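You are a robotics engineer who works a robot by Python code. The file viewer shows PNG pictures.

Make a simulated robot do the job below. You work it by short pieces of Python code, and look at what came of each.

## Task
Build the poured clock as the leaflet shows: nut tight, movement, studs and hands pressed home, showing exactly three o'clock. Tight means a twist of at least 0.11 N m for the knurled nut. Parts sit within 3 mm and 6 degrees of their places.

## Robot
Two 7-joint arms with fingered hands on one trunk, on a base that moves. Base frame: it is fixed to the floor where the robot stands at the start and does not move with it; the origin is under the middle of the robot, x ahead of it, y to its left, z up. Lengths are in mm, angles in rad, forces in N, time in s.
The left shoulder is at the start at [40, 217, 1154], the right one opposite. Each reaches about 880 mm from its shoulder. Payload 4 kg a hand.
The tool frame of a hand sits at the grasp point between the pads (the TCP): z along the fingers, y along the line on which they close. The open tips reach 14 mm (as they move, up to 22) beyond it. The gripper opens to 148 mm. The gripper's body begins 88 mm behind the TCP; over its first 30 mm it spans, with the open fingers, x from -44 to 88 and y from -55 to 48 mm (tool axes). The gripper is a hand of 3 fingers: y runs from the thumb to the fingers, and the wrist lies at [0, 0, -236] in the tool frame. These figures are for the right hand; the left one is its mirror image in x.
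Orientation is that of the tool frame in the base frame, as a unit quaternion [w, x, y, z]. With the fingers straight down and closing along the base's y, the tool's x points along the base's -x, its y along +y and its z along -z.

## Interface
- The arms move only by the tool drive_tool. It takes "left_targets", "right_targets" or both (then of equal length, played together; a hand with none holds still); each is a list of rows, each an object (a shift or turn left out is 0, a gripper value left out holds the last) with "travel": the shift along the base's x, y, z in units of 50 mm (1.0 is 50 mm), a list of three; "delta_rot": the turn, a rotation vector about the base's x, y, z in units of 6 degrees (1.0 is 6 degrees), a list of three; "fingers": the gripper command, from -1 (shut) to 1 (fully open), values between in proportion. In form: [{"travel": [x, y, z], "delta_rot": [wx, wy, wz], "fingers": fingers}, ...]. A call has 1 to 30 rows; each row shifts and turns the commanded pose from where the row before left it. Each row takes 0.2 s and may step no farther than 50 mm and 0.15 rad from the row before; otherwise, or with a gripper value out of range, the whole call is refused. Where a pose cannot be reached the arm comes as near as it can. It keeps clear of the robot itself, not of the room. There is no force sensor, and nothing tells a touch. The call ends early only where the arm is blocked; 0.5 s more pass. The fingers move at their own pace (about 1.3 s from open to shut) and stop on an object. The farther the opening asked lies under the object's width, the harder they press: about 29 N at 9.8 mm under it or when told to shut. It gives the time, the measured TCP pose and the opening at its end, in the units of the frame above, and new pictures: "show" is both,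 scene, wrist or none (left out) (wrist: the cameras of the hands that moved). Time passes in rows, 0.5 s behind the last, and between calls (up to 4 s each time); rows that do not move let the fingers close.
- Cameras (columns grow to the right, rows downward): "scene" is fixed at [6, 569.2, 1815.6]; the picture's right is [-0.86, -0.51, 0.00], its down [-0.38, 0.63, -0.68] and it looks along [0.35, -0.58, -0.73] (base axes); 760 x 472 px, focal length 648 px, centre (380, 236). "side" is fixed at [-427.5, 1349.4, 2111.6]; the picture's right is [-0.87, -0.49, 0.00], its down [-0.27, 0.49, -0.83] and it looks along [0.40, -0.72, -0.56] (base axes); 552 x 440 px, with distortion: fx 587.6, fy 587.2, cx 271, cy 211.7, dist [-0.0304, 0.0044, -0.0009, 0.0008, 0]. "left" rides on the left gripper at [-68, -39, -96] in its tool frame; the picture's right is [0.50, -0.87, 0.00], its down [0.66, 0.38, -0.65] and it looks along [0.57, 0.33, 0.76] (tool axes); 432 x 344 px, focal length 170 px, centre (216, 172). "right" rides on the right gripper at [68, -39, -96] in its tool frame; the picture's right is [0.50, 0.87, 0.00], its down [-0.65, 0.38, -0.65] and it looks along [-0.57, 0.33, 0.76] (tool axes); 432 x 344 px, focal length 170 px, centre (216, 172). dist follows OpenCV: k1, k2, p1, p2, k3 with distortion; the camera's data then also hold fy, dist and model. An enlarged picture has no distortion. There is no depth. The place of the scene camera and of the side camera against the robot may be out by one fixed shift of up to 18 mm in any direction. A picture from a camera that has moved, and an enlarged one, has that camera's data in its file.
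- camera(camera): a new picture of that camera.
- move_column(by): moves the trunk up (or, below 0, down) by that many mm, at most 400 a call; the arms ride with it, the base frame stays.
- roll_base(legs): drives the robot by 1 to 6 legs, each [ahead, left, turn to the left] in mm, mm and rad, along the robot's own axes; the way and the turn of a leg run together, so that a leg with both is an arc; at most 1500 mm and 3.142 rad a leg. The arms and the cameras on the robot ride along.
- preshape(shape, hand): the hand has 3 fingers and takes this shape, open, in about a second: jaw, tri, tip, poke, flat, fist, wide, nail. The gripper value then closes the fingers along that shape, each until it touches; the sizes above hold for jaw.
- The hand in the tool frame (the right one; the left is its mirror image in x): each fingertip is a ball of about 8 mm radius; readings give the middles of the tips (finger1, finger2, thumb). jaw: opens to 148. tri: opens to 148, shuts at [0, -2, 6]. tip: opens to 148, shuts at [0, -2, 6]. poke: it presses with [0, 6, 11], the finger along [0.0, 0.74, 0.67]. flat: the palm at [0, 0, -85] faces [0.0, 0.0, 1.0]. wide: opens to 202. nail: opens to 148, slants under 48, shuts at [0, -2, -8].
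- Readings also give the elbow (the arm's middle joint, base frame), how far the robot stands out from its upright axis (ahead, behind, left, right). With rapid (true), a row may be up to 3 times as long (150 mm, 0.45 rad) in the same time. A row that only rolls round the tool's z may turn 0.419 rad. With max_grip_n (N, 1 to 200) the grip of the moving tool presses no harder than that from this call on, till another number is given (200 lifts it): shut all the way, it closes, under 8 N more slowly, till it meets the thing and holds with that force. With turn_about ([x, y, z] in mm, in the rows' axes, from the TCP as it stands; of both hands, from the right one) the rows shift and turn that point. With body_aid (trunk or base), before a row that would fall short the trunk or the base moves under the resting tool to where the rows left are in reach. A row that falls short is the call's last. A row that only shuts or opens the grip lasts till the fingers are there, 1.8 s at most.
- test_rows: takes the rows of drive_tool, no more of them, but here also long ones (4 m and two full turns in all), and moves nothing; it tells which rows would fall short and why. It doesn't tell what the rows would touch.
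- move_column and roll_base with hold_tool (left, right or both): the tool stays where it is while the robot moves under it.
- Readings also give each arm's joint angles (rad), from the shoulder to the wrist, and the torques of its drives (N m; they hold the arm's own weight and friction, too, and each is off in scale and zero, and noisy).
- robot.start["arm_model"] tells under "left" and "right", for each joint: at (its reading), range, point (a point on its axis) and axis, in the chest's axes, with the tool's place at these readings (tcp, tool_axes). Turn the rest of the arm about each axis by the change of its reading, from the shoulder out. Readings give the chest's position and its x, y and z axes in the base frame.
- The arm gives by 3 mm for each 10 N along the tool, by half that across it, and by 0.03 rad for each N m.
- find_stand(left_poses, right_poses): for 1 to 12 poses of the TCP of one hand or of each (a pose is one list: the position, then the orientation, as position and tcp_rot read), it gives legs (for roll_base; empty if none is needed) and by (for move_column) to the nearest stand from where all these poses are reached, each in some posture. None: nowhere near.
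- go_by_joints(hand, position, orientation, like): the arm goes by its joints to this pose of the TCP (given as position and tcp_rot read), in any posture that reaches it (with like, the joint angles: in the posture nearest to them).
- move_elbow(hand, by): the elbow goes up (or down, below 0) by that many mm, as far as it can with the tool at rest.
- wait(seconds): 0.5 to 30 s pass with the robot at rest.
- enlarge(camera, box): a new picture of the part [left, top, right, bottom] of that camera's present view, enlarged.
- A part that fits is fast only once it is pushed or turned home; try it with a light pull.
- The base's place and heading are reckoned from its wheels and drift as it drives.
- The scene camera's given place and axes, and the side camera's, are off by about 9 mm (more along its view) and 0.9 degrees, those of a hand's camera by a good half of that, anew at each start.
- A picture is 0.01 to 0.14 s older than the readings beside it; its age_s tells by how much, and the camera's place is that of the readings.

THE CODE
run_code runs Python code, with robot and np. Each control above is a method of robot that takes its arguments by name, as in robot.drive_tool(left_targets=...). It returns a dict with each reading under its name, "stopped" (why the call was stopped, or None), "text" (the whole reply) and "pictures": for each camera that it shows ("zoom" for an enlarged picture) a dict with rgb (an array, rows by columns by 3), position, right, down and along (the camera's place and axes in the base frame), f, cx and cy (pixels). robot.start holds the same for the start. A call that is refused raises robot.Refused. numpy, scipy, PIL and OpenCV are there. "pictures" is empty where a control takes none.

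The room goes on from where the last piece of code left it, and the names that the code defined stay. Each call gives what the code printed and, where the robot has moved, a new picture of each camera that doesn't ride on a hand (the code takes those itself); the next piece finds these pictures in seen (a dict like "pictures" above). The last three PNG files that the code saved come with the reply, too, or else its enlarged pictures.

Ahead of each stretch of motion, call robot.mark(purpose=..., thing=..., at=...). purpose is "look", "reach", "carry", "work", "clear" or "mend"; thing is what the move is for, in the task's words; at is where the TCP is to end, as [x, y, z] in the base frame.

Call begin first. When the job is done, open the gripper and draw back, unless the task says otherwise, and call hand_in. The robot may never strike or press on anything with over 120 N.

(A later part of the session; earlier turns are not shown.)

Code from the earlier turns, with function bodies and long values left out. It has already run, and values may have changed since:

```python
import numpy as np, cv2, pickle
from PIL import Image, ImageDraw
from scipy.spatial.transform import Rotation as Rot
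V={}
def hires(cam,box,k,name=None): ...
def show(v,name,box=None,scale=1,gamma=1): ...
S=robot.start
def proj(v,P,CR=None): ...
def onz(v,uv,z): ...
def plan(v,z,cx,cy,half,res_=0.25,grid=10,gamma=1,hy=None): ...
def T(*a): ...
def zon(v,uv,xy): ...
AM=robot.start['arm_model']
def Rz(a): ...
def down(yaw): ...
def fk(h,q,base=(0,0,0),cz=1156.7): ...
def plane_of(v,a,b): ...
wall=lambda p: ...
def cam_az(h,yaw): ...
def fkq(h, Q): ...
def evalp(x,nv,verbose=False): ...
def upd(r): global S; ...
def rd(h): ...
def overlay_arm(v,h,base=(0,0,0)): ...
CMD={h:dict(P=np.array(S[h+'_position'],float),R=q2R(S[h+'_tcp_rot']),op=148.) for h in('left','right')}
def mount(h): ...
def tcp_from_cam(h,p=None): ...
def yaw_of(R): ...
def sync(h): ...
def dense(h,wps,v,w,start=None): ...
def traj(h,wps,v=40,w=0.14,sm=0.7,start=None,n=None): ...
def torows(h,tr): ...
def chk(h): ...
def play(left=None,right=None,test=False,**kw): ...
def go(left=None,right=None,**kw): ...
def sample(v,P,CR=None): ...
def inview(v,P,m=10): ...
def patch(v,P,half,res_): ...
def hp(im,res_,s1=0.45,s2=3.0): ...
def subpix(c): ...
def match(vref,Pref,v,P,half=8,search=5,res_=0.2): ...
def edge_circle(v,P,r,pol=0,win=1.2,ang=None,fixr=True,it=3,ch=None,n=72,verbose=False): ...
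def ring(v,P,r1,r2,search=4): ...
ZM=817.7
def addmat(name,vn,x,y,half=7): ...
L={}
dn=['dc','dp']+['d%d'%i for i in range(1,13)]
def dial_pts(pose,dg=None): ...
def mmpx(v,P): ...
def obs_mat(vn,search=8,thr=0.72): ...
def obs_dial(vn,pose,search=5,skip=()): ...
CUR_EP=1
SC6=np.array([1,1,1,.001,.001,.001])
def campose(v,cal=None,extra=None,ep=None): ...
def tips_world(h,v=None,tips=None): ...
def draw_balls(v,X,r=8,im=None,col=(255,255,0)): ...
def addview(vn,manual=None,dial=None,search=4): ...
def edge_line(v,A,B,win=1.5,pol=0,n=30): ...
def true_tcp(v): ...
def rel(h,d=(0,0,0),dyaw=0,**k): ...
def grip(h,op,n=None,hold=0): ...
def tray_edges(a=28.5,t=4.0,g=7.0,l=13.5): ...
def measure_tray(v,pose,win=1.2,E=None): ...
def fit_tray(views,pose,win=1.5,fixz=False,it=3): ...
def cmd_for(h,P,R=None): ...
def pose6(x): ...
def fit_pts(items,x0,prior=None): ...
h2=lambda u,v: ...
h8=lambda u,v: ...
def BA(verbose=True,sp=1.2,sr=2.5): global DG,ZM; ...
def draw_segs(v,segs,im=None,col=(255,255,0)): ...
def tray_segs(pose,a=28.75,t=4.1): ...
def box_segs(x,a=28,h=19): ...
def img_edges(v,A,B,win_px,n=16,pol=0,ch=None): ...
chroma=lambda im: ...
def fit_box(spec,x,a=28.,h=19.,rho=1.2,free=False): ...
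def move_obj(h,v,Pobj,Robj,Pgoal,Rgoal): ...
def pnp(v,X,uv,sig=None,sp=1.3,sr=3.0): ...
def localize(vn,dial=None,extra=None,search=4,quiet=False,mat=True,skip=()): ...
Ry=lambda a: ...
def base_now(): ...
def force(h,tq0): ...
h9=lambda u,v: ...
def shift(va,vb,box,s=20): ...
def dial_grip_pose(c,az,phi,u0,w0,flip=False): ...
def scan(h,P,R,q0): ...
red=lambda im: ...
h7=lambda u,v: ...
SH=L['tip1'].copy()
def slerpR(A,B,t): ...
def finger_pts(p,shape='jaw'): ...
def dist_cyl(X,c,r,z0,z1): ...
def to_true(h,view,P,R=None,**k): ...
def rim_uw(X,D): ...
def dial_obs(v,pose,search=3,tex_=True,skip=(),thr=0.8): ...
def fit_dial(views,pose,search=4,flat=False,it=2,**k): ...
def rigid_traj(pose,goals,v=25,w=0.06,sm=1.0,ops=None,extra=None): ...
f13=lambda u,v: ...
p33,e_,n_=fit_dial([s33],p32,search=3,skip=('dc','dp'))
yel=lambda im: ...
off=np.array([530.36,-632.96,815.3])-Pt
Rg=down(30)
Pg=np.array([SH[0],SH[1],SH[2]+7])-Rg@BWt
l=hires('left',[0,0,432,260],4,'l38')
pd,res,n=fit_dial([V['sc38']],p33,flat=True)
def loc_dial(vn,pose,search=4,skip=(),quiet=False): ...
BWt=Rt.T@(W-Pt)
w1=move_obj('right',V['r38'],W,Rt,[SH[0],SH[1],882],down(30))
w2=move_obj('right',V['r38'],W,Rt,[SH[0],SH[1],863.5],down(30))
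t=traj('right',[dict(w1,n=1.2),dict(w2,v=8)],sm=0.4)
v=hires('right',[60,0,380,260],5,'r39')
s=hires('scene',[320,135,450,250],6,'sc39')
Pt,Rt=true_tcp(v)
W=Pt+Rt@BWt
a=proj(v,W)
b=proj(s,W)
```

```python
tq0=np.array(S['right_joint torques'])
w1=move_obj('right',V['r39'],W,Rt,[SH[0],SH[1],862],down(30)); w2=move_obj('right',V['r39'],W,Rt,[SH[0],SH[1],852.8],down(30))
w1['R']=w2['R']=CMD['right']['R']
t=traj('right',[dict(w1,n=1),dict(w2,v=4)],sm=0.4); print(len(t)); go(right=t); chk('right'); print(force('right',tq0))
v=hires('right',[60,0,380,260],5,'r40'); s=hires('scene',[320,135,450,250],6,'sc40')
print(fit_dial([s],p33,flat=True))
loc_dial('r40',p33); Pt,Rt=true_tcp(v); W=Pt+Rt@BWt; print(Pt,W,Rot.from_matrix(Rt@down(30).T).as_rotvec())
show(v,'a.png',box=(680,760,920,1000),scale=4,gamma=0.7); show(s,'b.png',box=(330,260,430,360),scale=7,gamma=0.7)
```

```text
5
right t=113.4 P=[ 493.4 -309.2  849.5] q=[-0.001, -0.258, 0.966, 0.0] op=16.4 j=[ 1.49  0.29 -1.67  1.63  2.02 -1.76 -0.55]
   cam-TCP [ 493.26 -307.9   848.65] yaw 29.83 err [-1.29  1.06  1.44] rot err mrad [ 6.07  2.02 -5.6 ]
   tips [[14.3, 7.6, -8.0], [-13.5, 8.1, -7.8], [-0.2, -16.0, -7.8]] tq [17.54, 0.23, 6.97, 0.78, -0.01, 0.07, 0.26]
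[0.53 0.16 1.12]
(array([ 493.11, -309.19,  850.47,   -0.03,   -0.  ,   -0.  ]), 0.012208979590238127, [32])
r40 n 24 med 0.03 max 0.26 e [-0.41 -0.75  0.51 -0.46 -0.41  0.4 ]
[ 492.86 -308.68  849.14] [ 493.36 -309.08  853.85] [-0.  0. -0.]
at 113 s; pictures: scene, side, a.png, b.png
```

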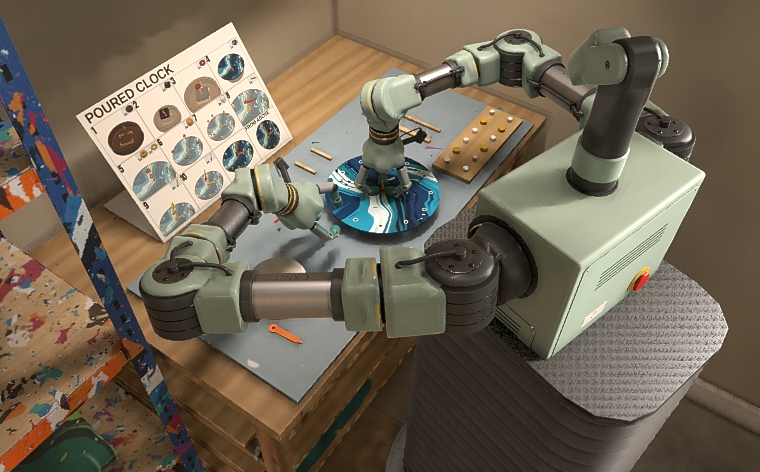

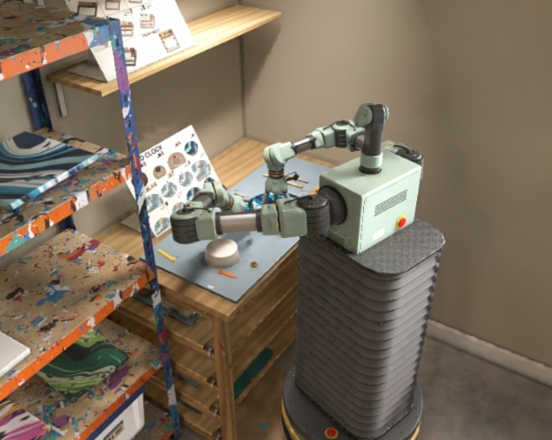

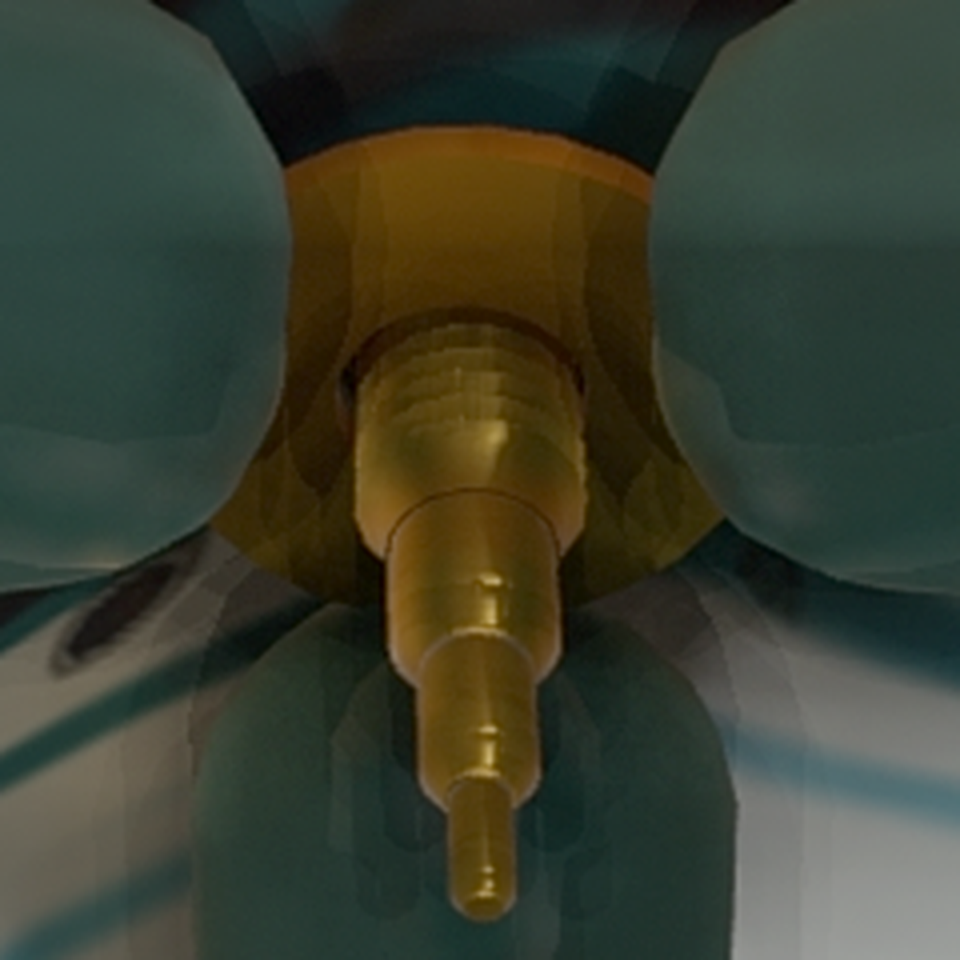

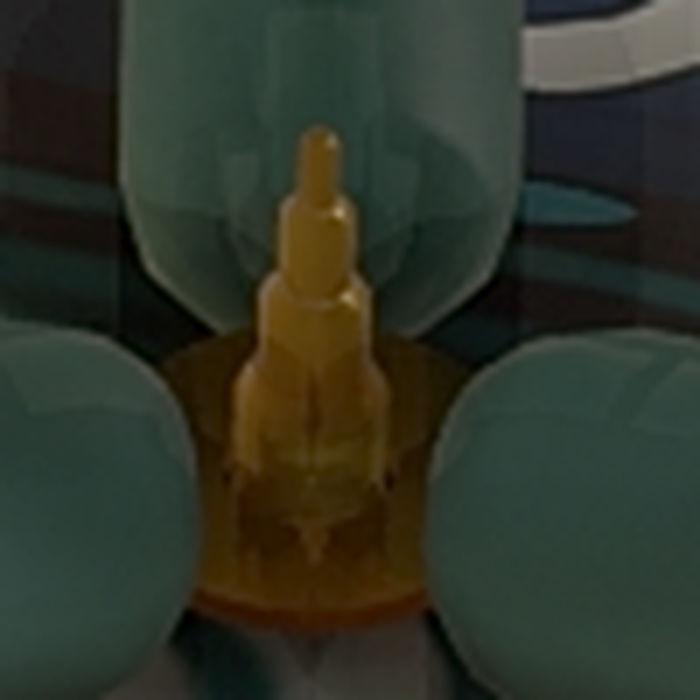

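```python
def tilted(phi,tilt,yaw):
    """tool leaning so that it comes in from azimuth phi"""
    a=np.radians(phi); ax=np.array([-np.sin(a),np.cos(a),0])
    return Rot.from_rotvec(ax*np.radians(tilt)).as_matrix()@down(yaw)
def polar(r,phi,z,c=None):
    c=SH if c is None else c
    return np.array([c[0]+r*np.cos(np.radians(phi)),c[1]+r*np.sin(np.radians(phi)),z])
PHI=-105; Rst=tilted(PHI,55,-60+PHI+90); print(Rst)
Pst=polar(190,PHI,915)
t=traj('right',[rel('right',(0,0,0),op=34,n=1.5),rel('right',(0,0,38),op=36,v=20),dict(P=polar(60,PHI,925),R=tilted(PHI,15,-5),op=70),dict(P=Pst,R=Rst,op=148)],start=dict(CMD['right'],op=18))
print(len(t)); ok=play(right=t,test=True); print(ok)
for p in t:
    X=finger_pts(p,'nail' if p['op']<48 else 'jaw'); print(p['P'].round(0),round(p['op']),'minz %.0f'%X[:,2].min(),'maxy %.0f'%X[:,1].max())
t2=t+traj('right',[dict(P=polar(100,PHI,862),R=Rst,op=8)],start=t[-1]); print(play(right=t2,test=True))
```

```text
[[-0.35  0.91  0.21]
 [ 0.61  0.05  0.79]
 [ 0.71  0.41 -0.57]]
20
True
[ 495. -309.  847.] 21 minz 855 maxy -261
[ 495. -309.  849.] 28 minz 857 maxy -258
[ 495. -309.  860.] 34 minz 868 maxy -256
[ 494. -311.  877.] 36 minz 885 maxy -257
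[ 492. -318.  890.] 41 minz 897 maxy -266
[ 489. -329.  899.] 48 minz 904 maxy -283
[ 485. -341.  907.] 55 minz 896 maxy -312
[ 482. -353.  915.] 62 minz 902 maxy -329
[ 478. -365.  922.] 69 minz 905 maxy -340
[ 475. -378.  924.] 77 minz 904 maxy -347
[ 472. -390.  923.] 85 minz 899 maxy -354
[ 468. -403.  922.] 92 minz 894 maxy -361
[ 465. -416.  921.] 100 minz 889 maxy -369
[ 461. -428.  920.] 108 minz 885 maxy -378
[ 458. -441.  919.] 116 minz 882 maxy -387
[ 455. -453.  918.] 124 minz 879 maxy -398
[ 451. -466.  917.] 132 minz 878 maxy -411
[ 448. -479.  916.] 139 minz 877 maxy -425
[ 445. -488.  915.] 146 minz 878 maxy -437
[ 444. -492.  915.] 148 minz 878 maxy -442
True
at 113 s; pictures: scene, side
```

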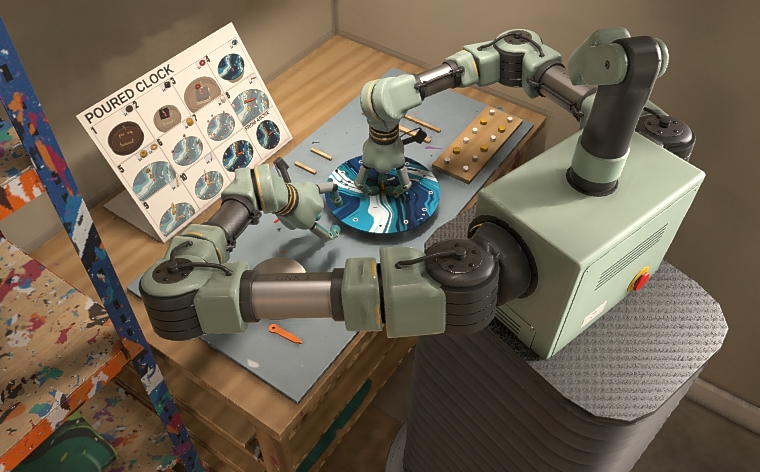

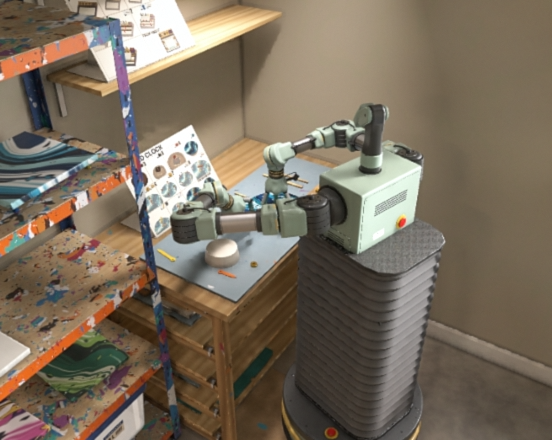

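```python
def ik(h,P,R,q0,it=60):
    q=np.array(q0,float); b=base_now()
    for _ in range(it):
        p,r,pts,axs=fk(h,q,b,S['chest position'][2]); e=np.r_[(P-p)/300,Rot.from_matrix(R@r.T).as_rotvec()]
        if np.linalg.norm(e)<1e-4: break
        J=np.vstack([np.cross(axs,p-pts).T/300,axs.T])
        dq=J.T@np.linalg.solve(J@J.T+1e-4*np.eye(6),e); dq*=min(1,0.2/np.abs(dq).max()); q=q+dq
    return q,pts,np.linalg.norm(e)
q=S['right_joint angles']; print(np.array(AM['right']['range']).T, S['right_elbow'])
for p in t2[::2]:
    q,pts,e=ik('right',p['P'],p['R'],q); print(q.round(2),pts[3].round(0),pts[5].round(0),'wall %.0f %.0f'%(wall(pts[3]),wall(pts[5])))
for n in('r29','r32'): print(true_tcp(V[n]))
```

```text
[[-1.15 -0.4  -2.57  0.03 -2.86 -2.86 -3.  ]
 [ 2.97  2.57  2.57  2.51  2.86  2.86  3.  ]] [310.8, -517.1, 1121.5]
[ 1.47  0.27 -1.67  1.6   2.02 -1.76 -0.57] [ 317. -520. 1119.] [ 495. -307. 1083.] wall 279 504
[ 1.5   0.27 -1.66  1.61  2.05 -1.77 -0.56] [ 317. -521. 1128.] [ 495. -307. 1096.] wall 278 504
[ 1.55  0.32 -1.65  1.64  2.12 -1.76 -0.5 ] [ 309. -535. 1148.] [ 492. -326. 1125.] wall 263 485
[ 1.57  0.44 -1.62  1.68  2.15 -1.68 -0.37] [ 282. -570. 1153.] [ 481. -374. 1141.] wall 226 436
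[ 1.57  0.56 -1.59  1.72  2.18 -1.6  -0.25] [ 251. -602. 1155.] [ 466. -424. 1150.] wall 192 385
[ 1.54  0.66 -1.57  1.66  2.3  -1.55 -0.21] [ 225. -624. 1146.] [ 464. -479. 1141.] wall 169 330
[ 1.49  0.74 -1.55  1.58  2.43 -1.51 -0.19] [ 199. -641. 1134.] [ 458. -536. 1124.] wall 150 272
[ 1.44  0.82 -1.54  1.51  2.57 -1.48 -0.16] [ 173. -654. 1123.] [ 444. -589. 1102.] wall 134 218
[ 1.39  0.89 -1.53  1.45  2.7  -1.45 -0.12] [ 147. -665. 1111.] [ 423. -637. 1077.] wall 122 169
[ 1.34  0.95 -1.53  1.41  2.82 -1.41 -0.07] [ 124. -673. 1102.] [ 399. -673. 1054.] wall 112 131
[ 1.32  0.96 -1.52  1.41  2.83 -1.39 -0.07] [ 121. -674. 1100.] [ 395. -675. 1048.] wall 112 129
[ 1.3   0.93 -1.53  1.45  2.78 -1.31 -0.07] [ 128. -670. 1092.] [ 401. -654. 1035.] wall 116 151
[ 1.27  0.9  -1.54  1.48  2.73 -1.22 -0.07] [ 138. -664. 1083.] [ 408. -629. 1020.] wall 122 176
[ 1.25  0.86 -1.55  1.5   2.67 -1.15 -0.07] [ 149. -658. 1074.] [ 414. -605. 1005.] wall 129 201
[ 1.24  0.84 -1.55  1.51  2.65 -1.11 -0.07] [ 155. -654. 1069.] [ 417. -592.  997.] wall 134 214
(array([ 468.56, -412.81,  890.55]), array([[-0.98,  0.15,  0.15],
       [ 0.22,  0.71,  0.67],
       [-0.01,  0.69, -0.73]]))
(array([ 467.57, -415.34,  852.47]), array([[-0.98,  0.15,  0.15],
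       [ 0.22,  0.71,  0.67],
       [-0.01,  0.69, -0.73]]))
at 113 s; pictures: none, as the robot has not moved
```

```python
PHI=-92; Rst=tilted(PHI,55,-60+PHI+90); Pst=polar(160,PHI,905)
t=traj('right',[rel('right',(0,0,0),op=34,n=2),rel('right',(0,0,38),op=36,v=20),dict(P=polar(50,PHI,918),R=tilted(PHI,15,0),op=66),dict(P=Pst,R=Rst,op=148)],start=dict(CMD['right'],op=20))
q=S['right_joint angles']
for p in t:
    q,pts,e=ik('right',p['P'],p['R'],q); X=finger_pts(p,'nail' if p['op']<48 else 'jaw')
print(len(t),q.round(2),wall(pts[3]),wall(pts[5]),X[:,2].min())
robot.mark(purpose='clear',thing='brass washer',at=Pst.round(0).tolist())
go(right=t); upd(robot.preshape(shape='jaw',hand='right')); CMD['right']['op']=148; chk('right')
s=hires('scene',[320,135,450,250],6,'sc41'); print(fit_dial([s],p33,flat=True)); v=hires('right',[0,0,432,344],4,'r41')
show(s,'b.png',box=(330,260,430,360),scale=7,gamma=0.7); show(v,'a.png',scale=0.6)
```

```text
20 [ 1.37  0.69 -1.58  1.03  3.01 -1.73 -0.14] 162.2123604785844 148.48460274327226 867.973307566045
right t=120.1 P=[ 488.9 -467.7  907.2] q=[-0.225, 0.457, 0.76, 0.405] op=148.0 j=[ 1.23  0.69 -1.24  1.06  2.84 -1.86  0.04]
   cam-TCP [ 487.06 -467.81  906.54] yaw -61.87 err [-0.78  0.89  1.54] rot err mrad [ 3.03 -1.42  1.56]
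   tips [[70.9, 40.6, 6.6], [-70.4, 41.3, 5.9], [0.3, -82.3, 6.6]] tq [17.73, 3.37, 6.15, 1.64, 0.82, 0.32, 0.21]
(array([ 493.12, -309.18,  850.47,   -0.03,   -0.  ,   -0.  ]), 0.016109488522736727, [54])
at 120 s; pictures: scene, side, b.png, a.png
```

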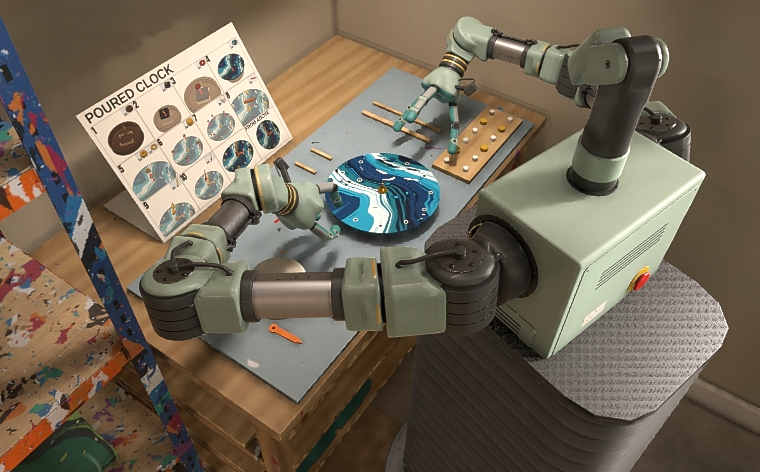

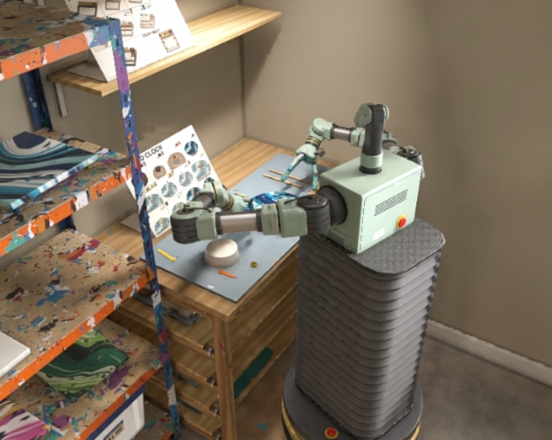

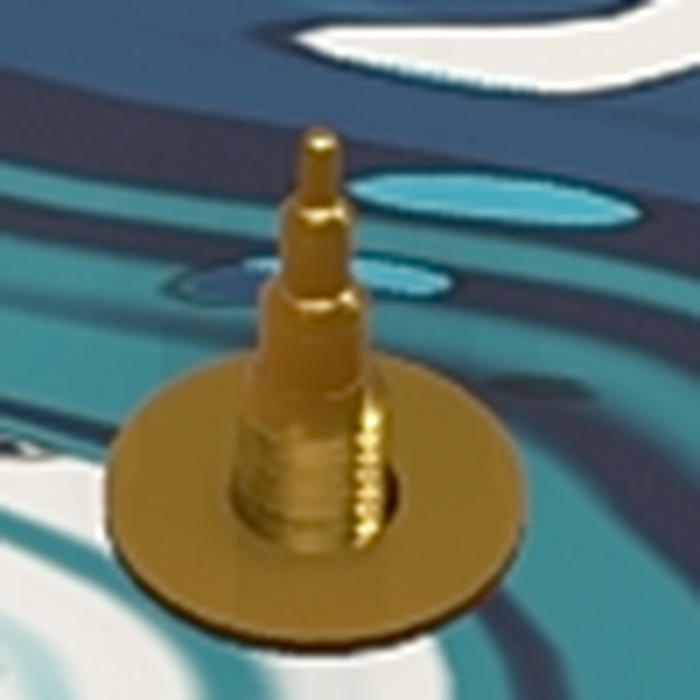

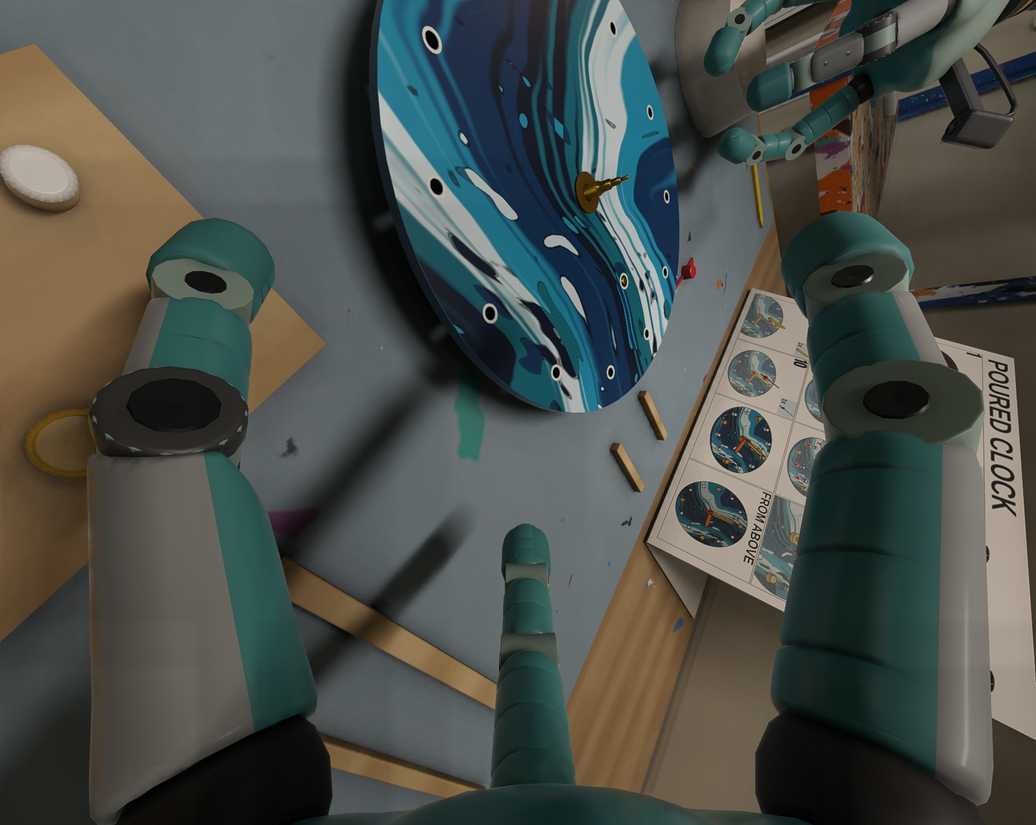

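```python
NUT=np.array([416,-4,ZM+9.])
def via_yaw(P0,P1,y0,y1,n=4,**k):
    return [dict(P=np.array(P0)+(np.array(P1)-np.array(P0))*i/n,R=down(y0+(y1-y0)*i/n),**k) for i in range(1,n+1)]
wp=[dict(P=[500,-110,925],R=tilted(100,15,20))]+via_yaw([500,-110,925],[420,-10,900],20,165,3)+[dict(P=[416,-4,ZM+30])]
t=traj('left',wp); print(len(t),play(left=t,test=True))
q=S['left_joint angles']; print(np.array(AM['left']['range']).T)
t2=t+traj('left',[dict(P=[416,-4,ZM-3]),dict(P=[416,-4,880]),dict(P=[493,-300,900],R=down(180)),dict(P=[493,-308,855])],start=t[-1])
print(play(left=t2,test=True))
for p in t2[::2]:
    q,pts,e=ik('left',p['P'],p['R'],q); print(p['P'].round(0),q.round(2),pts[3].round(0),'%.3f'%e)
print([k for k in L])
sd=hires('side',[150,200,310,310],6,'tmp'); show(sd,'a.png')
```

```text
27 True
[[-1.15 -0.4  -2.57  0.03 -2.86 -2.86 -3.  ]
 [ 2.97  2.57  2.57  2.51  2.86  2.86  3.  ]]
True
[ 526. -150.  892.] [ 1.47  0.96 -1.71  1.96 -1.58  0.9  -0.8 ] [ 473.  259. 1127.] 0.000
[ 517. -135.  904.] [ 1.6   0.95 -1.78  2.09 -1.81  1.02 -0.38] [ 476.  256. 1155.] 0.000
[ 506. -119.  917.] [ 1.72  0.9  -1.82  2.17 -1.96  1.23 -0.04] [ 484.  240. 1183.] 0.000
[ 496. -105.  924.] [ 1.78  0.84 -1.84  2.21 -2.01  1.4   0.23] [ 490.  222. 1200.] 0.000
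[488. -95. 921.] [ 1.78  0.81 -1.84  2.23 -2.04  1.51  0.49] [ 494.  212. 1203.] 0.000
[479. -84. 919.] [ 1.78  0.78 -1.84  2.22 -2.04  1.6   0.73] [ 497.  202. 1203.] 0.000
[471. -74. 916.] [ 1.76  0.78 -1.82  2.23 -2.04  1.67  0.98] [ 498.  201. 1199.] 0.000
[462. -63. 913.] [ 1.73  0.81 -1.8   2.27 -2.07  1.7   1.26] [ 495.  212. 1190.] 0.000
[453. -52. 910.] [ 1.7   0.85 -1.76  2.32 -2.11  1.74  1.53] [ 492.  223. 1181.] 0.000
[445. -41. 908.] [ 1.66  0.88 -1.73  2.36 -2.14  1.77  1.81] [ 487.  234. 1172.] 0.000
[436. -30. 905.] [ 1.63  0.92 -1.7   2.41 -2.17  1.8   2.09] [ 482.  245. 1163.] 0.000
[427. -19. 902.] [ 1.59  0.95 -1.66  2.45 -2.2   1.84  2.36] [ 476.  255. 1154.] 0.000
[419.  -9. 881.] [ 1.51  0.98 -1.66  2.48 -2.28  1.83  2.58] [ 470.  265. 1137.] 0.000
[416.  -4. 844.] [ 1.42  0.99 -1.71  2.47 -2.38  1.77  2.62] [ 466.  269. 1115.] 0.000
[416.  -4. 833.] [ 1.39  0.98 -1.73  2.46 -2.41  1.76  2.62] [ 466.  268. 1108.] 0.000
[421. -21. 875.] [ 1.49  0.94 -1.66  2.46 -2.3   1.83  2.63] [ 478.  251. 1131.] 0.000
[438. -88. 886.] [ 1.5   0.73 -1.61  2.3  -2.26  1.87  2.72] [ 507.  182. 1133.] 0.000
[ 457. -161.  891.] [ 1.51  0.53 -1.59  2.09 -2.24  1.89  2.76] [ 521.  110. 1133.] 0.000
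[ 476. -234.  895.] [ 1.52  0.34 -1.58  1.83 -2.23  1.89  2.75] [ 522.   41. 1136.] 0.000
[ 491. -295.  886.] [ 1.51  0.18 -1.59  1.58 -2.23  1.87  2.72] [ 511.  -16. 1130.] 0.000
[ 493. -308.  855.] [ 1.45  0.14 -1.61  1.51 -2.26  1.83  2.72] [ 505.  -30. 1110.] 0.000
['m0', 'm1', 'm2', 'm3', 'm4', 'm5', 'm6', 'm7', 'm8', 'm9', 'm10', 'm11', 'm12', 'm13', 'm14', 'm15', 'm16', 'm20', 'm30', 'm31', 'm32', 'm33', 'm34', 'm35', 'm36', 'm40', 'm41', 'm42', 'm43', 'm44', 'm50', 'A0', 'A1', 'A2', 'A3', 'A4', 'A5', 'B0', 'B1', 'B2', 'B3', 'B4', 'B5', 'shaft', 'pin', 'bw', 'm21', 'm22', 'm51', 'rw', 'pin1', 'tip1']
at 120 s; pictures: scene, side, a.png
```

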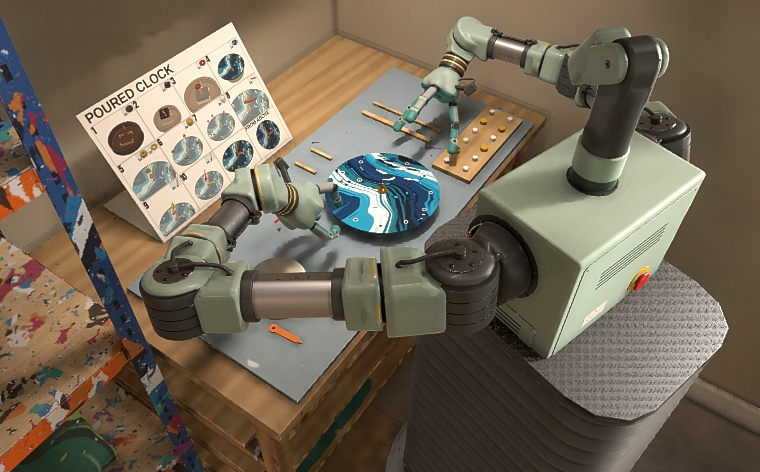

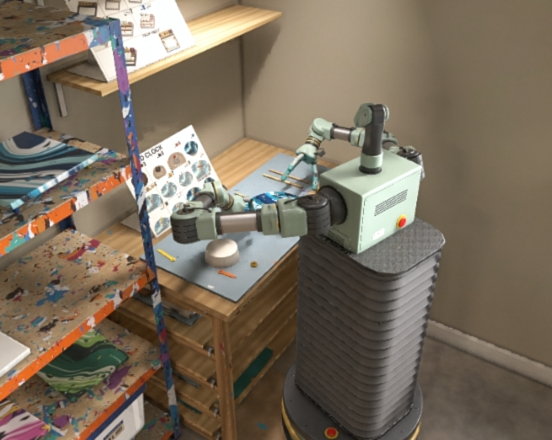

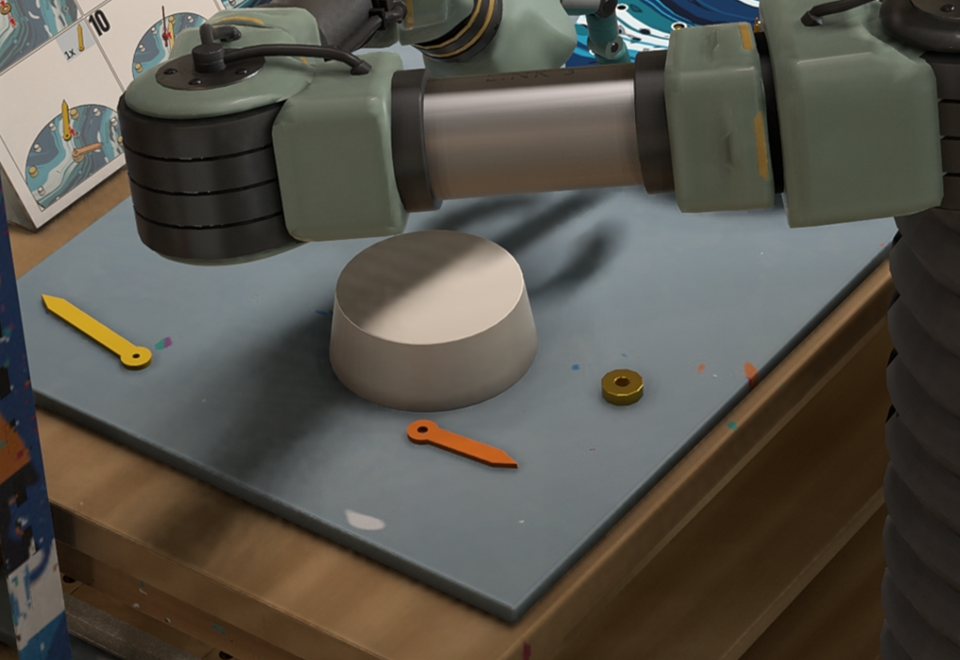

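```python
robot.mark(purpose='reach',thing='knurled nut',at=[416,-4,float(ZM-2)])
upd(robot.preshape(shape='nail',hand='left')); CMD['left']['op']=148
wp=[dict(P=[500,-115,925],R=tilted(100,15,20),op=110)]+via_yaw([500,-115,925],[418,-12,890],20,160,3)+[dict(P=[416,-4,ZM+42],v=25)]
wp[1]['op']=60; wp[2]['op']=38
t=traj('left',wp); tr=traj('right',[rel('right',op=10)])
for p in t[::2]:
    X=finger_pts(p,'nail' if p['op']<48 else 'jaw'); print(p['P'].round(0),round(p['op']),'minz %.0f'%X[:,2].min(),'stand %.0f'%dist_cyl(X,np.array([535,12]),60,814,859).min())
go(left=t,right=tr); chk('left')
v=hires('left',[0,0,432,260],5,'l42'); localize('l42'); show(v,'a.png',scale=0.6); print(true_tcp(v))
```

```text
[ 527. -150.  892.] 146 minz 861 stand 69
[ 517. -138.  904.] 133 minz 876 stand 69
[ 507. -124.  917.] 119 minz 896 stand 52
[ 497. -111.  923.] 104 minz 908 stand 51
[ 488. -100.  920.] 88 minz 908 stand 50
[479. -89. 916.] 72 minz 908 stand 52
[471. -78. 912.] 59 minz 906 stand 55
[462. -67. 909.] 51 minz 903 stand 53
[452. -55. 905.] 44 minz 913 stand 58
[443. -44. 901.] 38 minz 909 stand 54
[434. -33. 897.] 38 minz 905 stand 52
[425. -21. 893.] 38 minz 901 stand 55
[418. -10. 878.] 38 minz 886 stand 55
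[416.  -4. 856.] 38 minz 864 stand 46
left t=127.0 P=[417.8  -4.3 854.6] q=[-0.002, 0.985, -0.175, 0.0] op=39.3 j=[ 1.45  0.99 -1.71  2.49 -2.36  1.78  2.54]
   cam-TCP [416.4   -2.99 854.87] yaw 159.79 err [ 0.4   1.01 -1.1 ] rot err mrad [ 6.69  0.52 -3.69]
   tips [[-24.3, 13.2, -7.4], [23.8, 13.9, -8.2], [0.4, -28.0, -8.5]] tq [11.08, 0.73, 7.16, 1.71, -0.1, 0.01, -0.27]
l42 e [ 1.05 -0.86 -0.15 -0.28 -0.15 -0.72] {'m13': 0.02, 'm31': 0.04, 'm50': 0.01}
(array([417.42,  -3.92, 854.74]), array([[ 0.94, -0.35, -0.  ],
       [-0.35, -0.94,  0.01],
       [-0.  , -0.01, -1.  ]]))
at 127 s; pictures: scene, side, a.png
```

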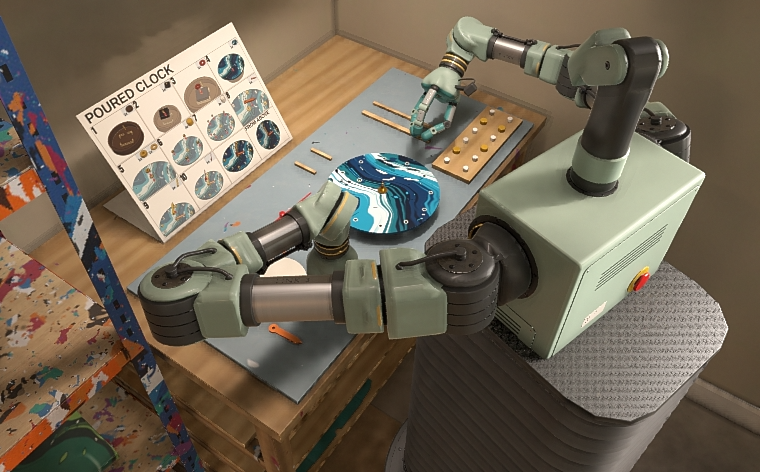

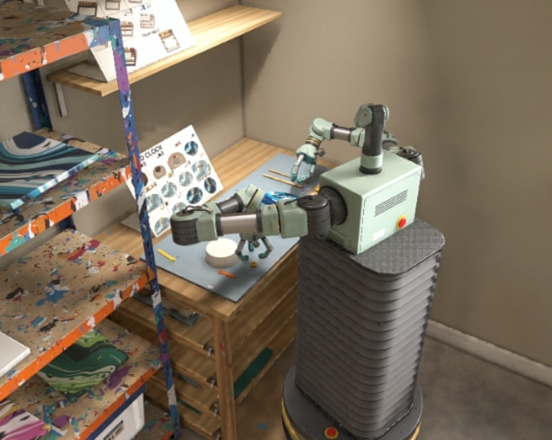

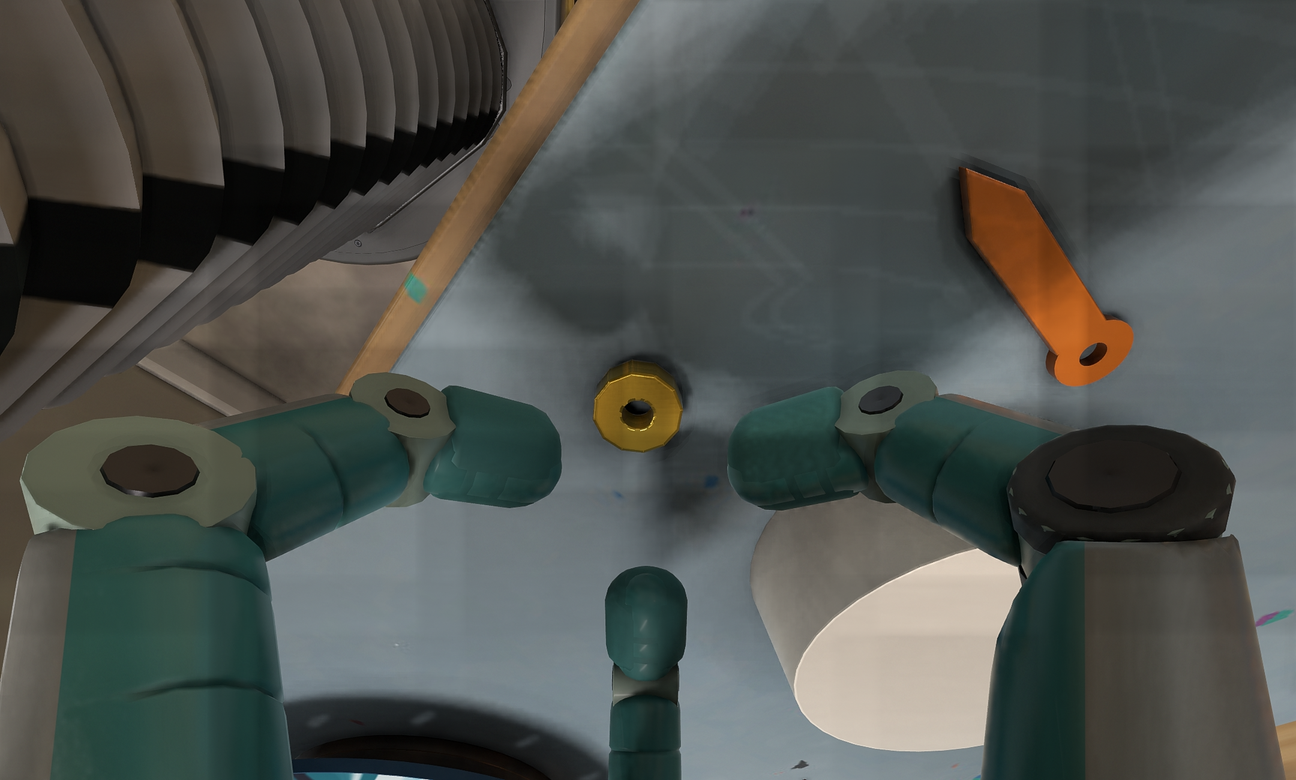

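```python
v=V['l42']
show(v,'a.png',box=(960,570,1170,780),scale=4,gamma=0.8)
Image.fromarray(plan(v,ZM+9,416,-4,20,0.05,grid=5)).save('b.png')
Image.fromarray(plan(v,ZM+4,470,87,50,0.1,grid=10,hy=25)).save('c.png')
```

```text
at 127 s; pictures: a.png, b.png, c.png
```

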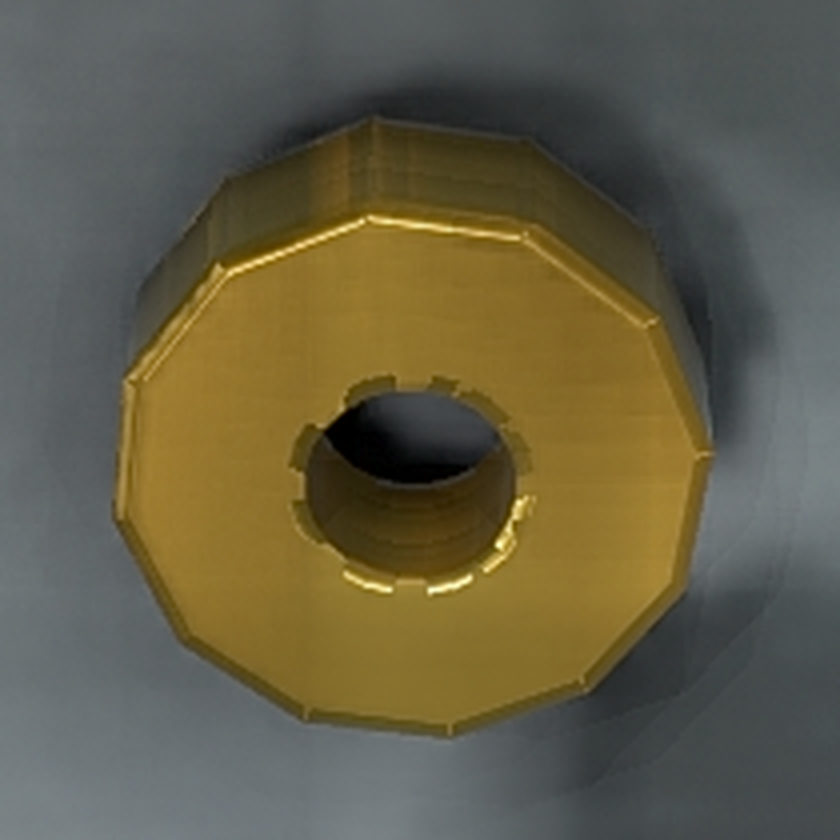

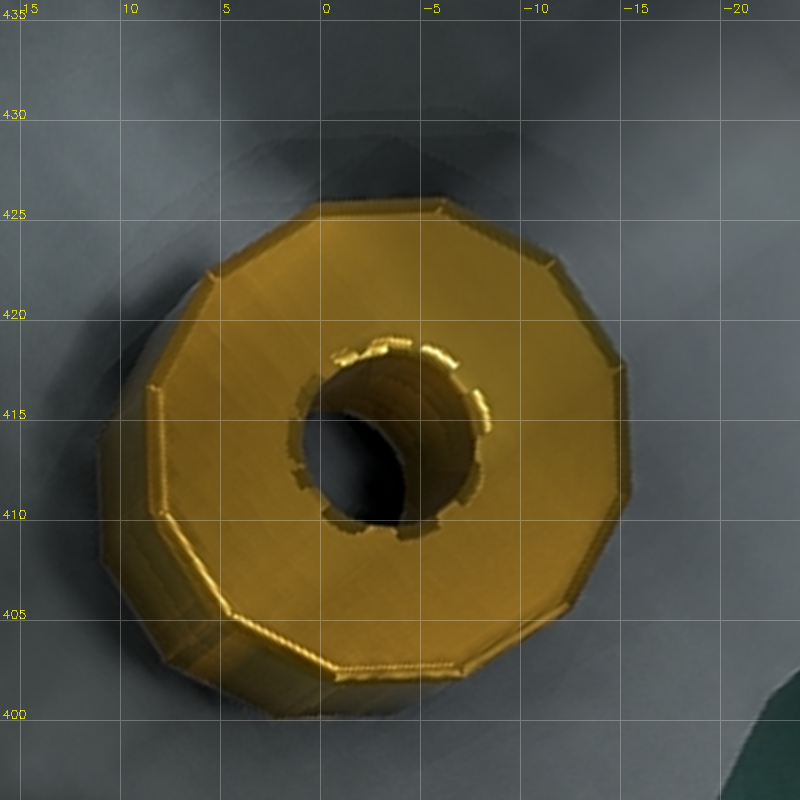

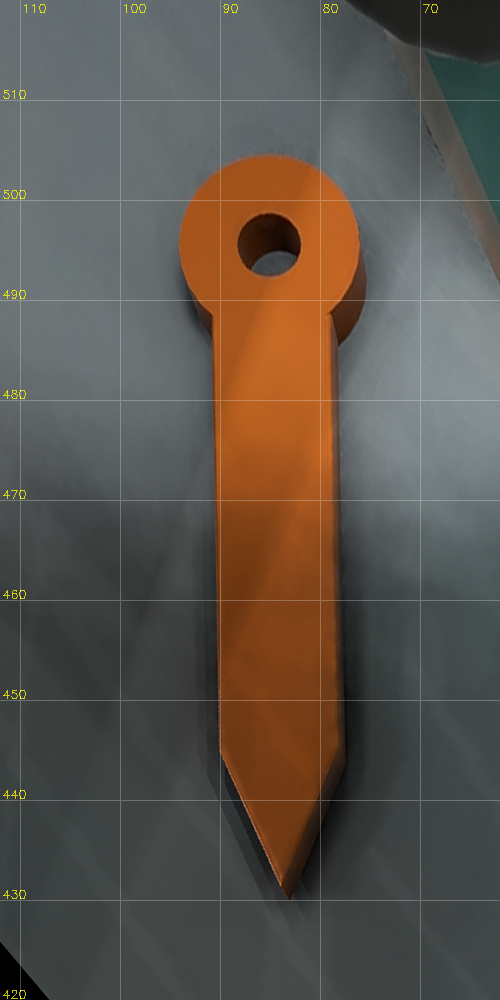

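```python
v=V['l42']; px=lambda a,b:(960+a/4,570+b/4)
for top,bot in [((370,212),(375,118)),((527,230),(531,139)),((218,263),(226,178))]:
    B=onz(v,px(*bot),ZM+0.5); print(B,zon(v,px(*top),B[:2]))
pts=[(370,222),(524,240),(650,326),(697,454),(673,583),(581,680),(450,725),(307,708),(194,632),(130,515),(138,383),(224,271)]
for z in(8,9,10):
    X=np.array([onz(v,px(*p),ZM+z) for p in pts]); c=X.mean(0); d=X-c
    a=np.degrees(np.arctan2(d[:,1],d[:,0])); print(z,c,np.hypot(d[:,0],d[:,1]).round(1),np.degrees(np.angle(np.exp(12j*np.radians(a)).mean()))/12)
```

```text
[405.1    4.81 814.48] [405.1    4.81 823.19]
[410.52   8.22 814.48] [410.32   8.04 822.86]
[402.05  -1.14 814.48] [402.15  -1.08 822.21]
8 [414.3   -3.85 821.98] [11.7 11.7 12.  11.8 11.9 11.9 11.8 11.8 11.7 11.8 11.9 12. ] -12.712640602587648
9 [413.96  -3.41 822.98] [11.6 11.6 11.9 11.7 11.8 11.8 11.7 11.7 11.6 11.7 11.8 11.9] -12.712640602587639
10 [413.61  -2.97 823.98] [11.5 11.5 11.8 11.6 11.7 11.7 11.7 11.6 11.5 11.6 11.8 11.8] -12.71264060258764
at 127 s; pictures: none, as the robot has not moved
```

```python
NUT=np.array([413.96,-3.41,ZM+9]); tq0=np.array(S['left_joint torques'])
Rg=down(152.3)
w1=to_true('left',V['l42'],[NUT[0],NUT[1],ZM+15],Rg,op=36,v=20); w2=to_true('left',V['l42'],[NUT[0],NUT[1],ZM-2.3],Rg,op=36,v=10)
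go(left=traj('left',[w1,w2],sm=0.5)); chk('left'); print(force('left',tq0))
v=hires('left',[40,0,400,260],5,'l43'); localize('l43'); Pt,Rt=true_tcp(v); print(Pt,yaw_of(Rt))
show(v,'a.png',scale=0.7); print(proj(v,NUT))
```

```text
left t=128.3 P=[413.2  -3.  812. ] q=[0.001, 0.971, -0.238, -0.003] op=36.6 j=[ 1.35  0.98 -1.78  2.45 -2.47  1.7   2.44]
   cam-TCP [412.9   -2.43 811.33] yaw 152.43 err [ 0.36  1.06 -1.58] rot err mrad [ 4.76  3.77 -2.2 ]
   tips [[-23.1, 12.7, -8.5], [23.3, 13.1, -8.4], [-0.4, -26.1, -8.7]] tq [10.52, 1.19, 6.4, 2.59, -0.09, 0.0, -0.14]
[ 1.81 -1.87 -0.94]
l43 e [ 0.14 -0.05  0.11 -0.11 -0.08  0.24] {'m31': 0.0, 'm34': 0.0}
[413.05  -2.48 811.45] 152.44067615073106
[877.89 886.95]
at 128 s; pictures: scene, side, a.png
```

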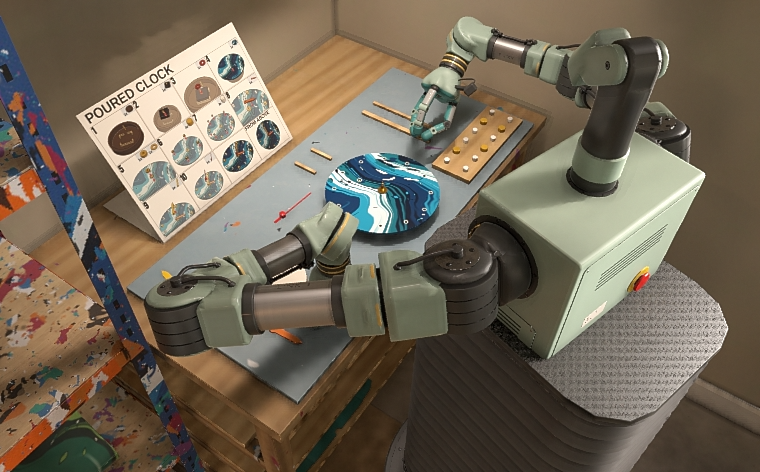

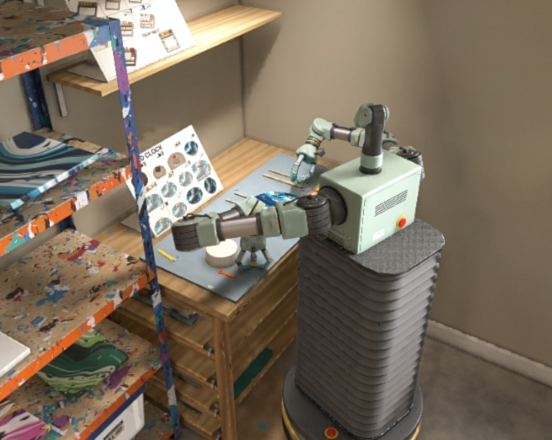

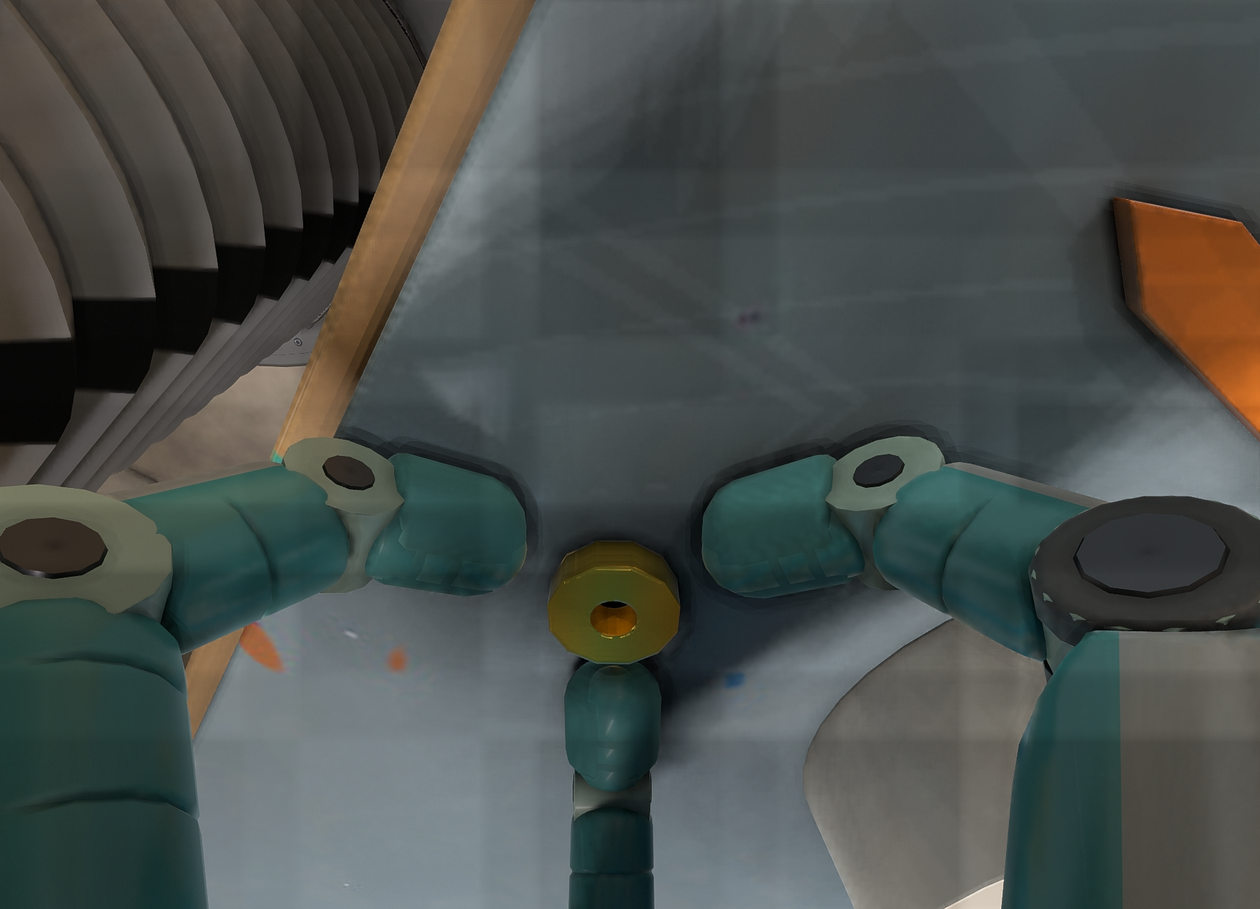

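```python
grip('left',0,n=8); print(rd('left'),S['left_fingertips'])
robot.mark(purpose='carry',thing='knurled nut',at=[493.4,-308.8,856.0])
c=CMD['left']
r=play(left=[dict(P=c['P']+np.array([0,0,z]),R=c['R'],op=0) for z in (5,13,22,32)]); chk('left')
v=hires('left',[140,100,290,240],6,'l44'); show(v,'a.png')
```

```text
left t=129.7 P=[413.2  -2.8 812. ] q=[0.001, 0.971, -0.237, -0.003] op=22.6 j=[ 1.35  0.98 -1.77  2.45 -2.47  1.7   2.44] [[-14.6, 8.2, -8.6], [14.5, 8.6, -9.6], [-0.2, -19.3, -8.5]]
left t=130.9 P=[412.9  -4.4 845. ] q=[0.001, 0.971, -0.237, -0.002] op=22.4 j=[ 1.42  0.99 -1.73  2.49 -2.39  1.76  2.43]
   cam-TCP [410.46  -2.69 843.66] yaw 152.51 err [-2.08  0.8  -1.25] rot err mrad [ 5.62  4.05 -0.84]
   tips [[-14.6, 8.2, -8.6], [14.5, 8.6, -9.6], [-0.2, -19.3, -8.5]] tq [11.34, 1.15, 7.34, 2.01, 0.08, 0.21, -0.29]
at 131 s; pictures: scene, side, a.png
```

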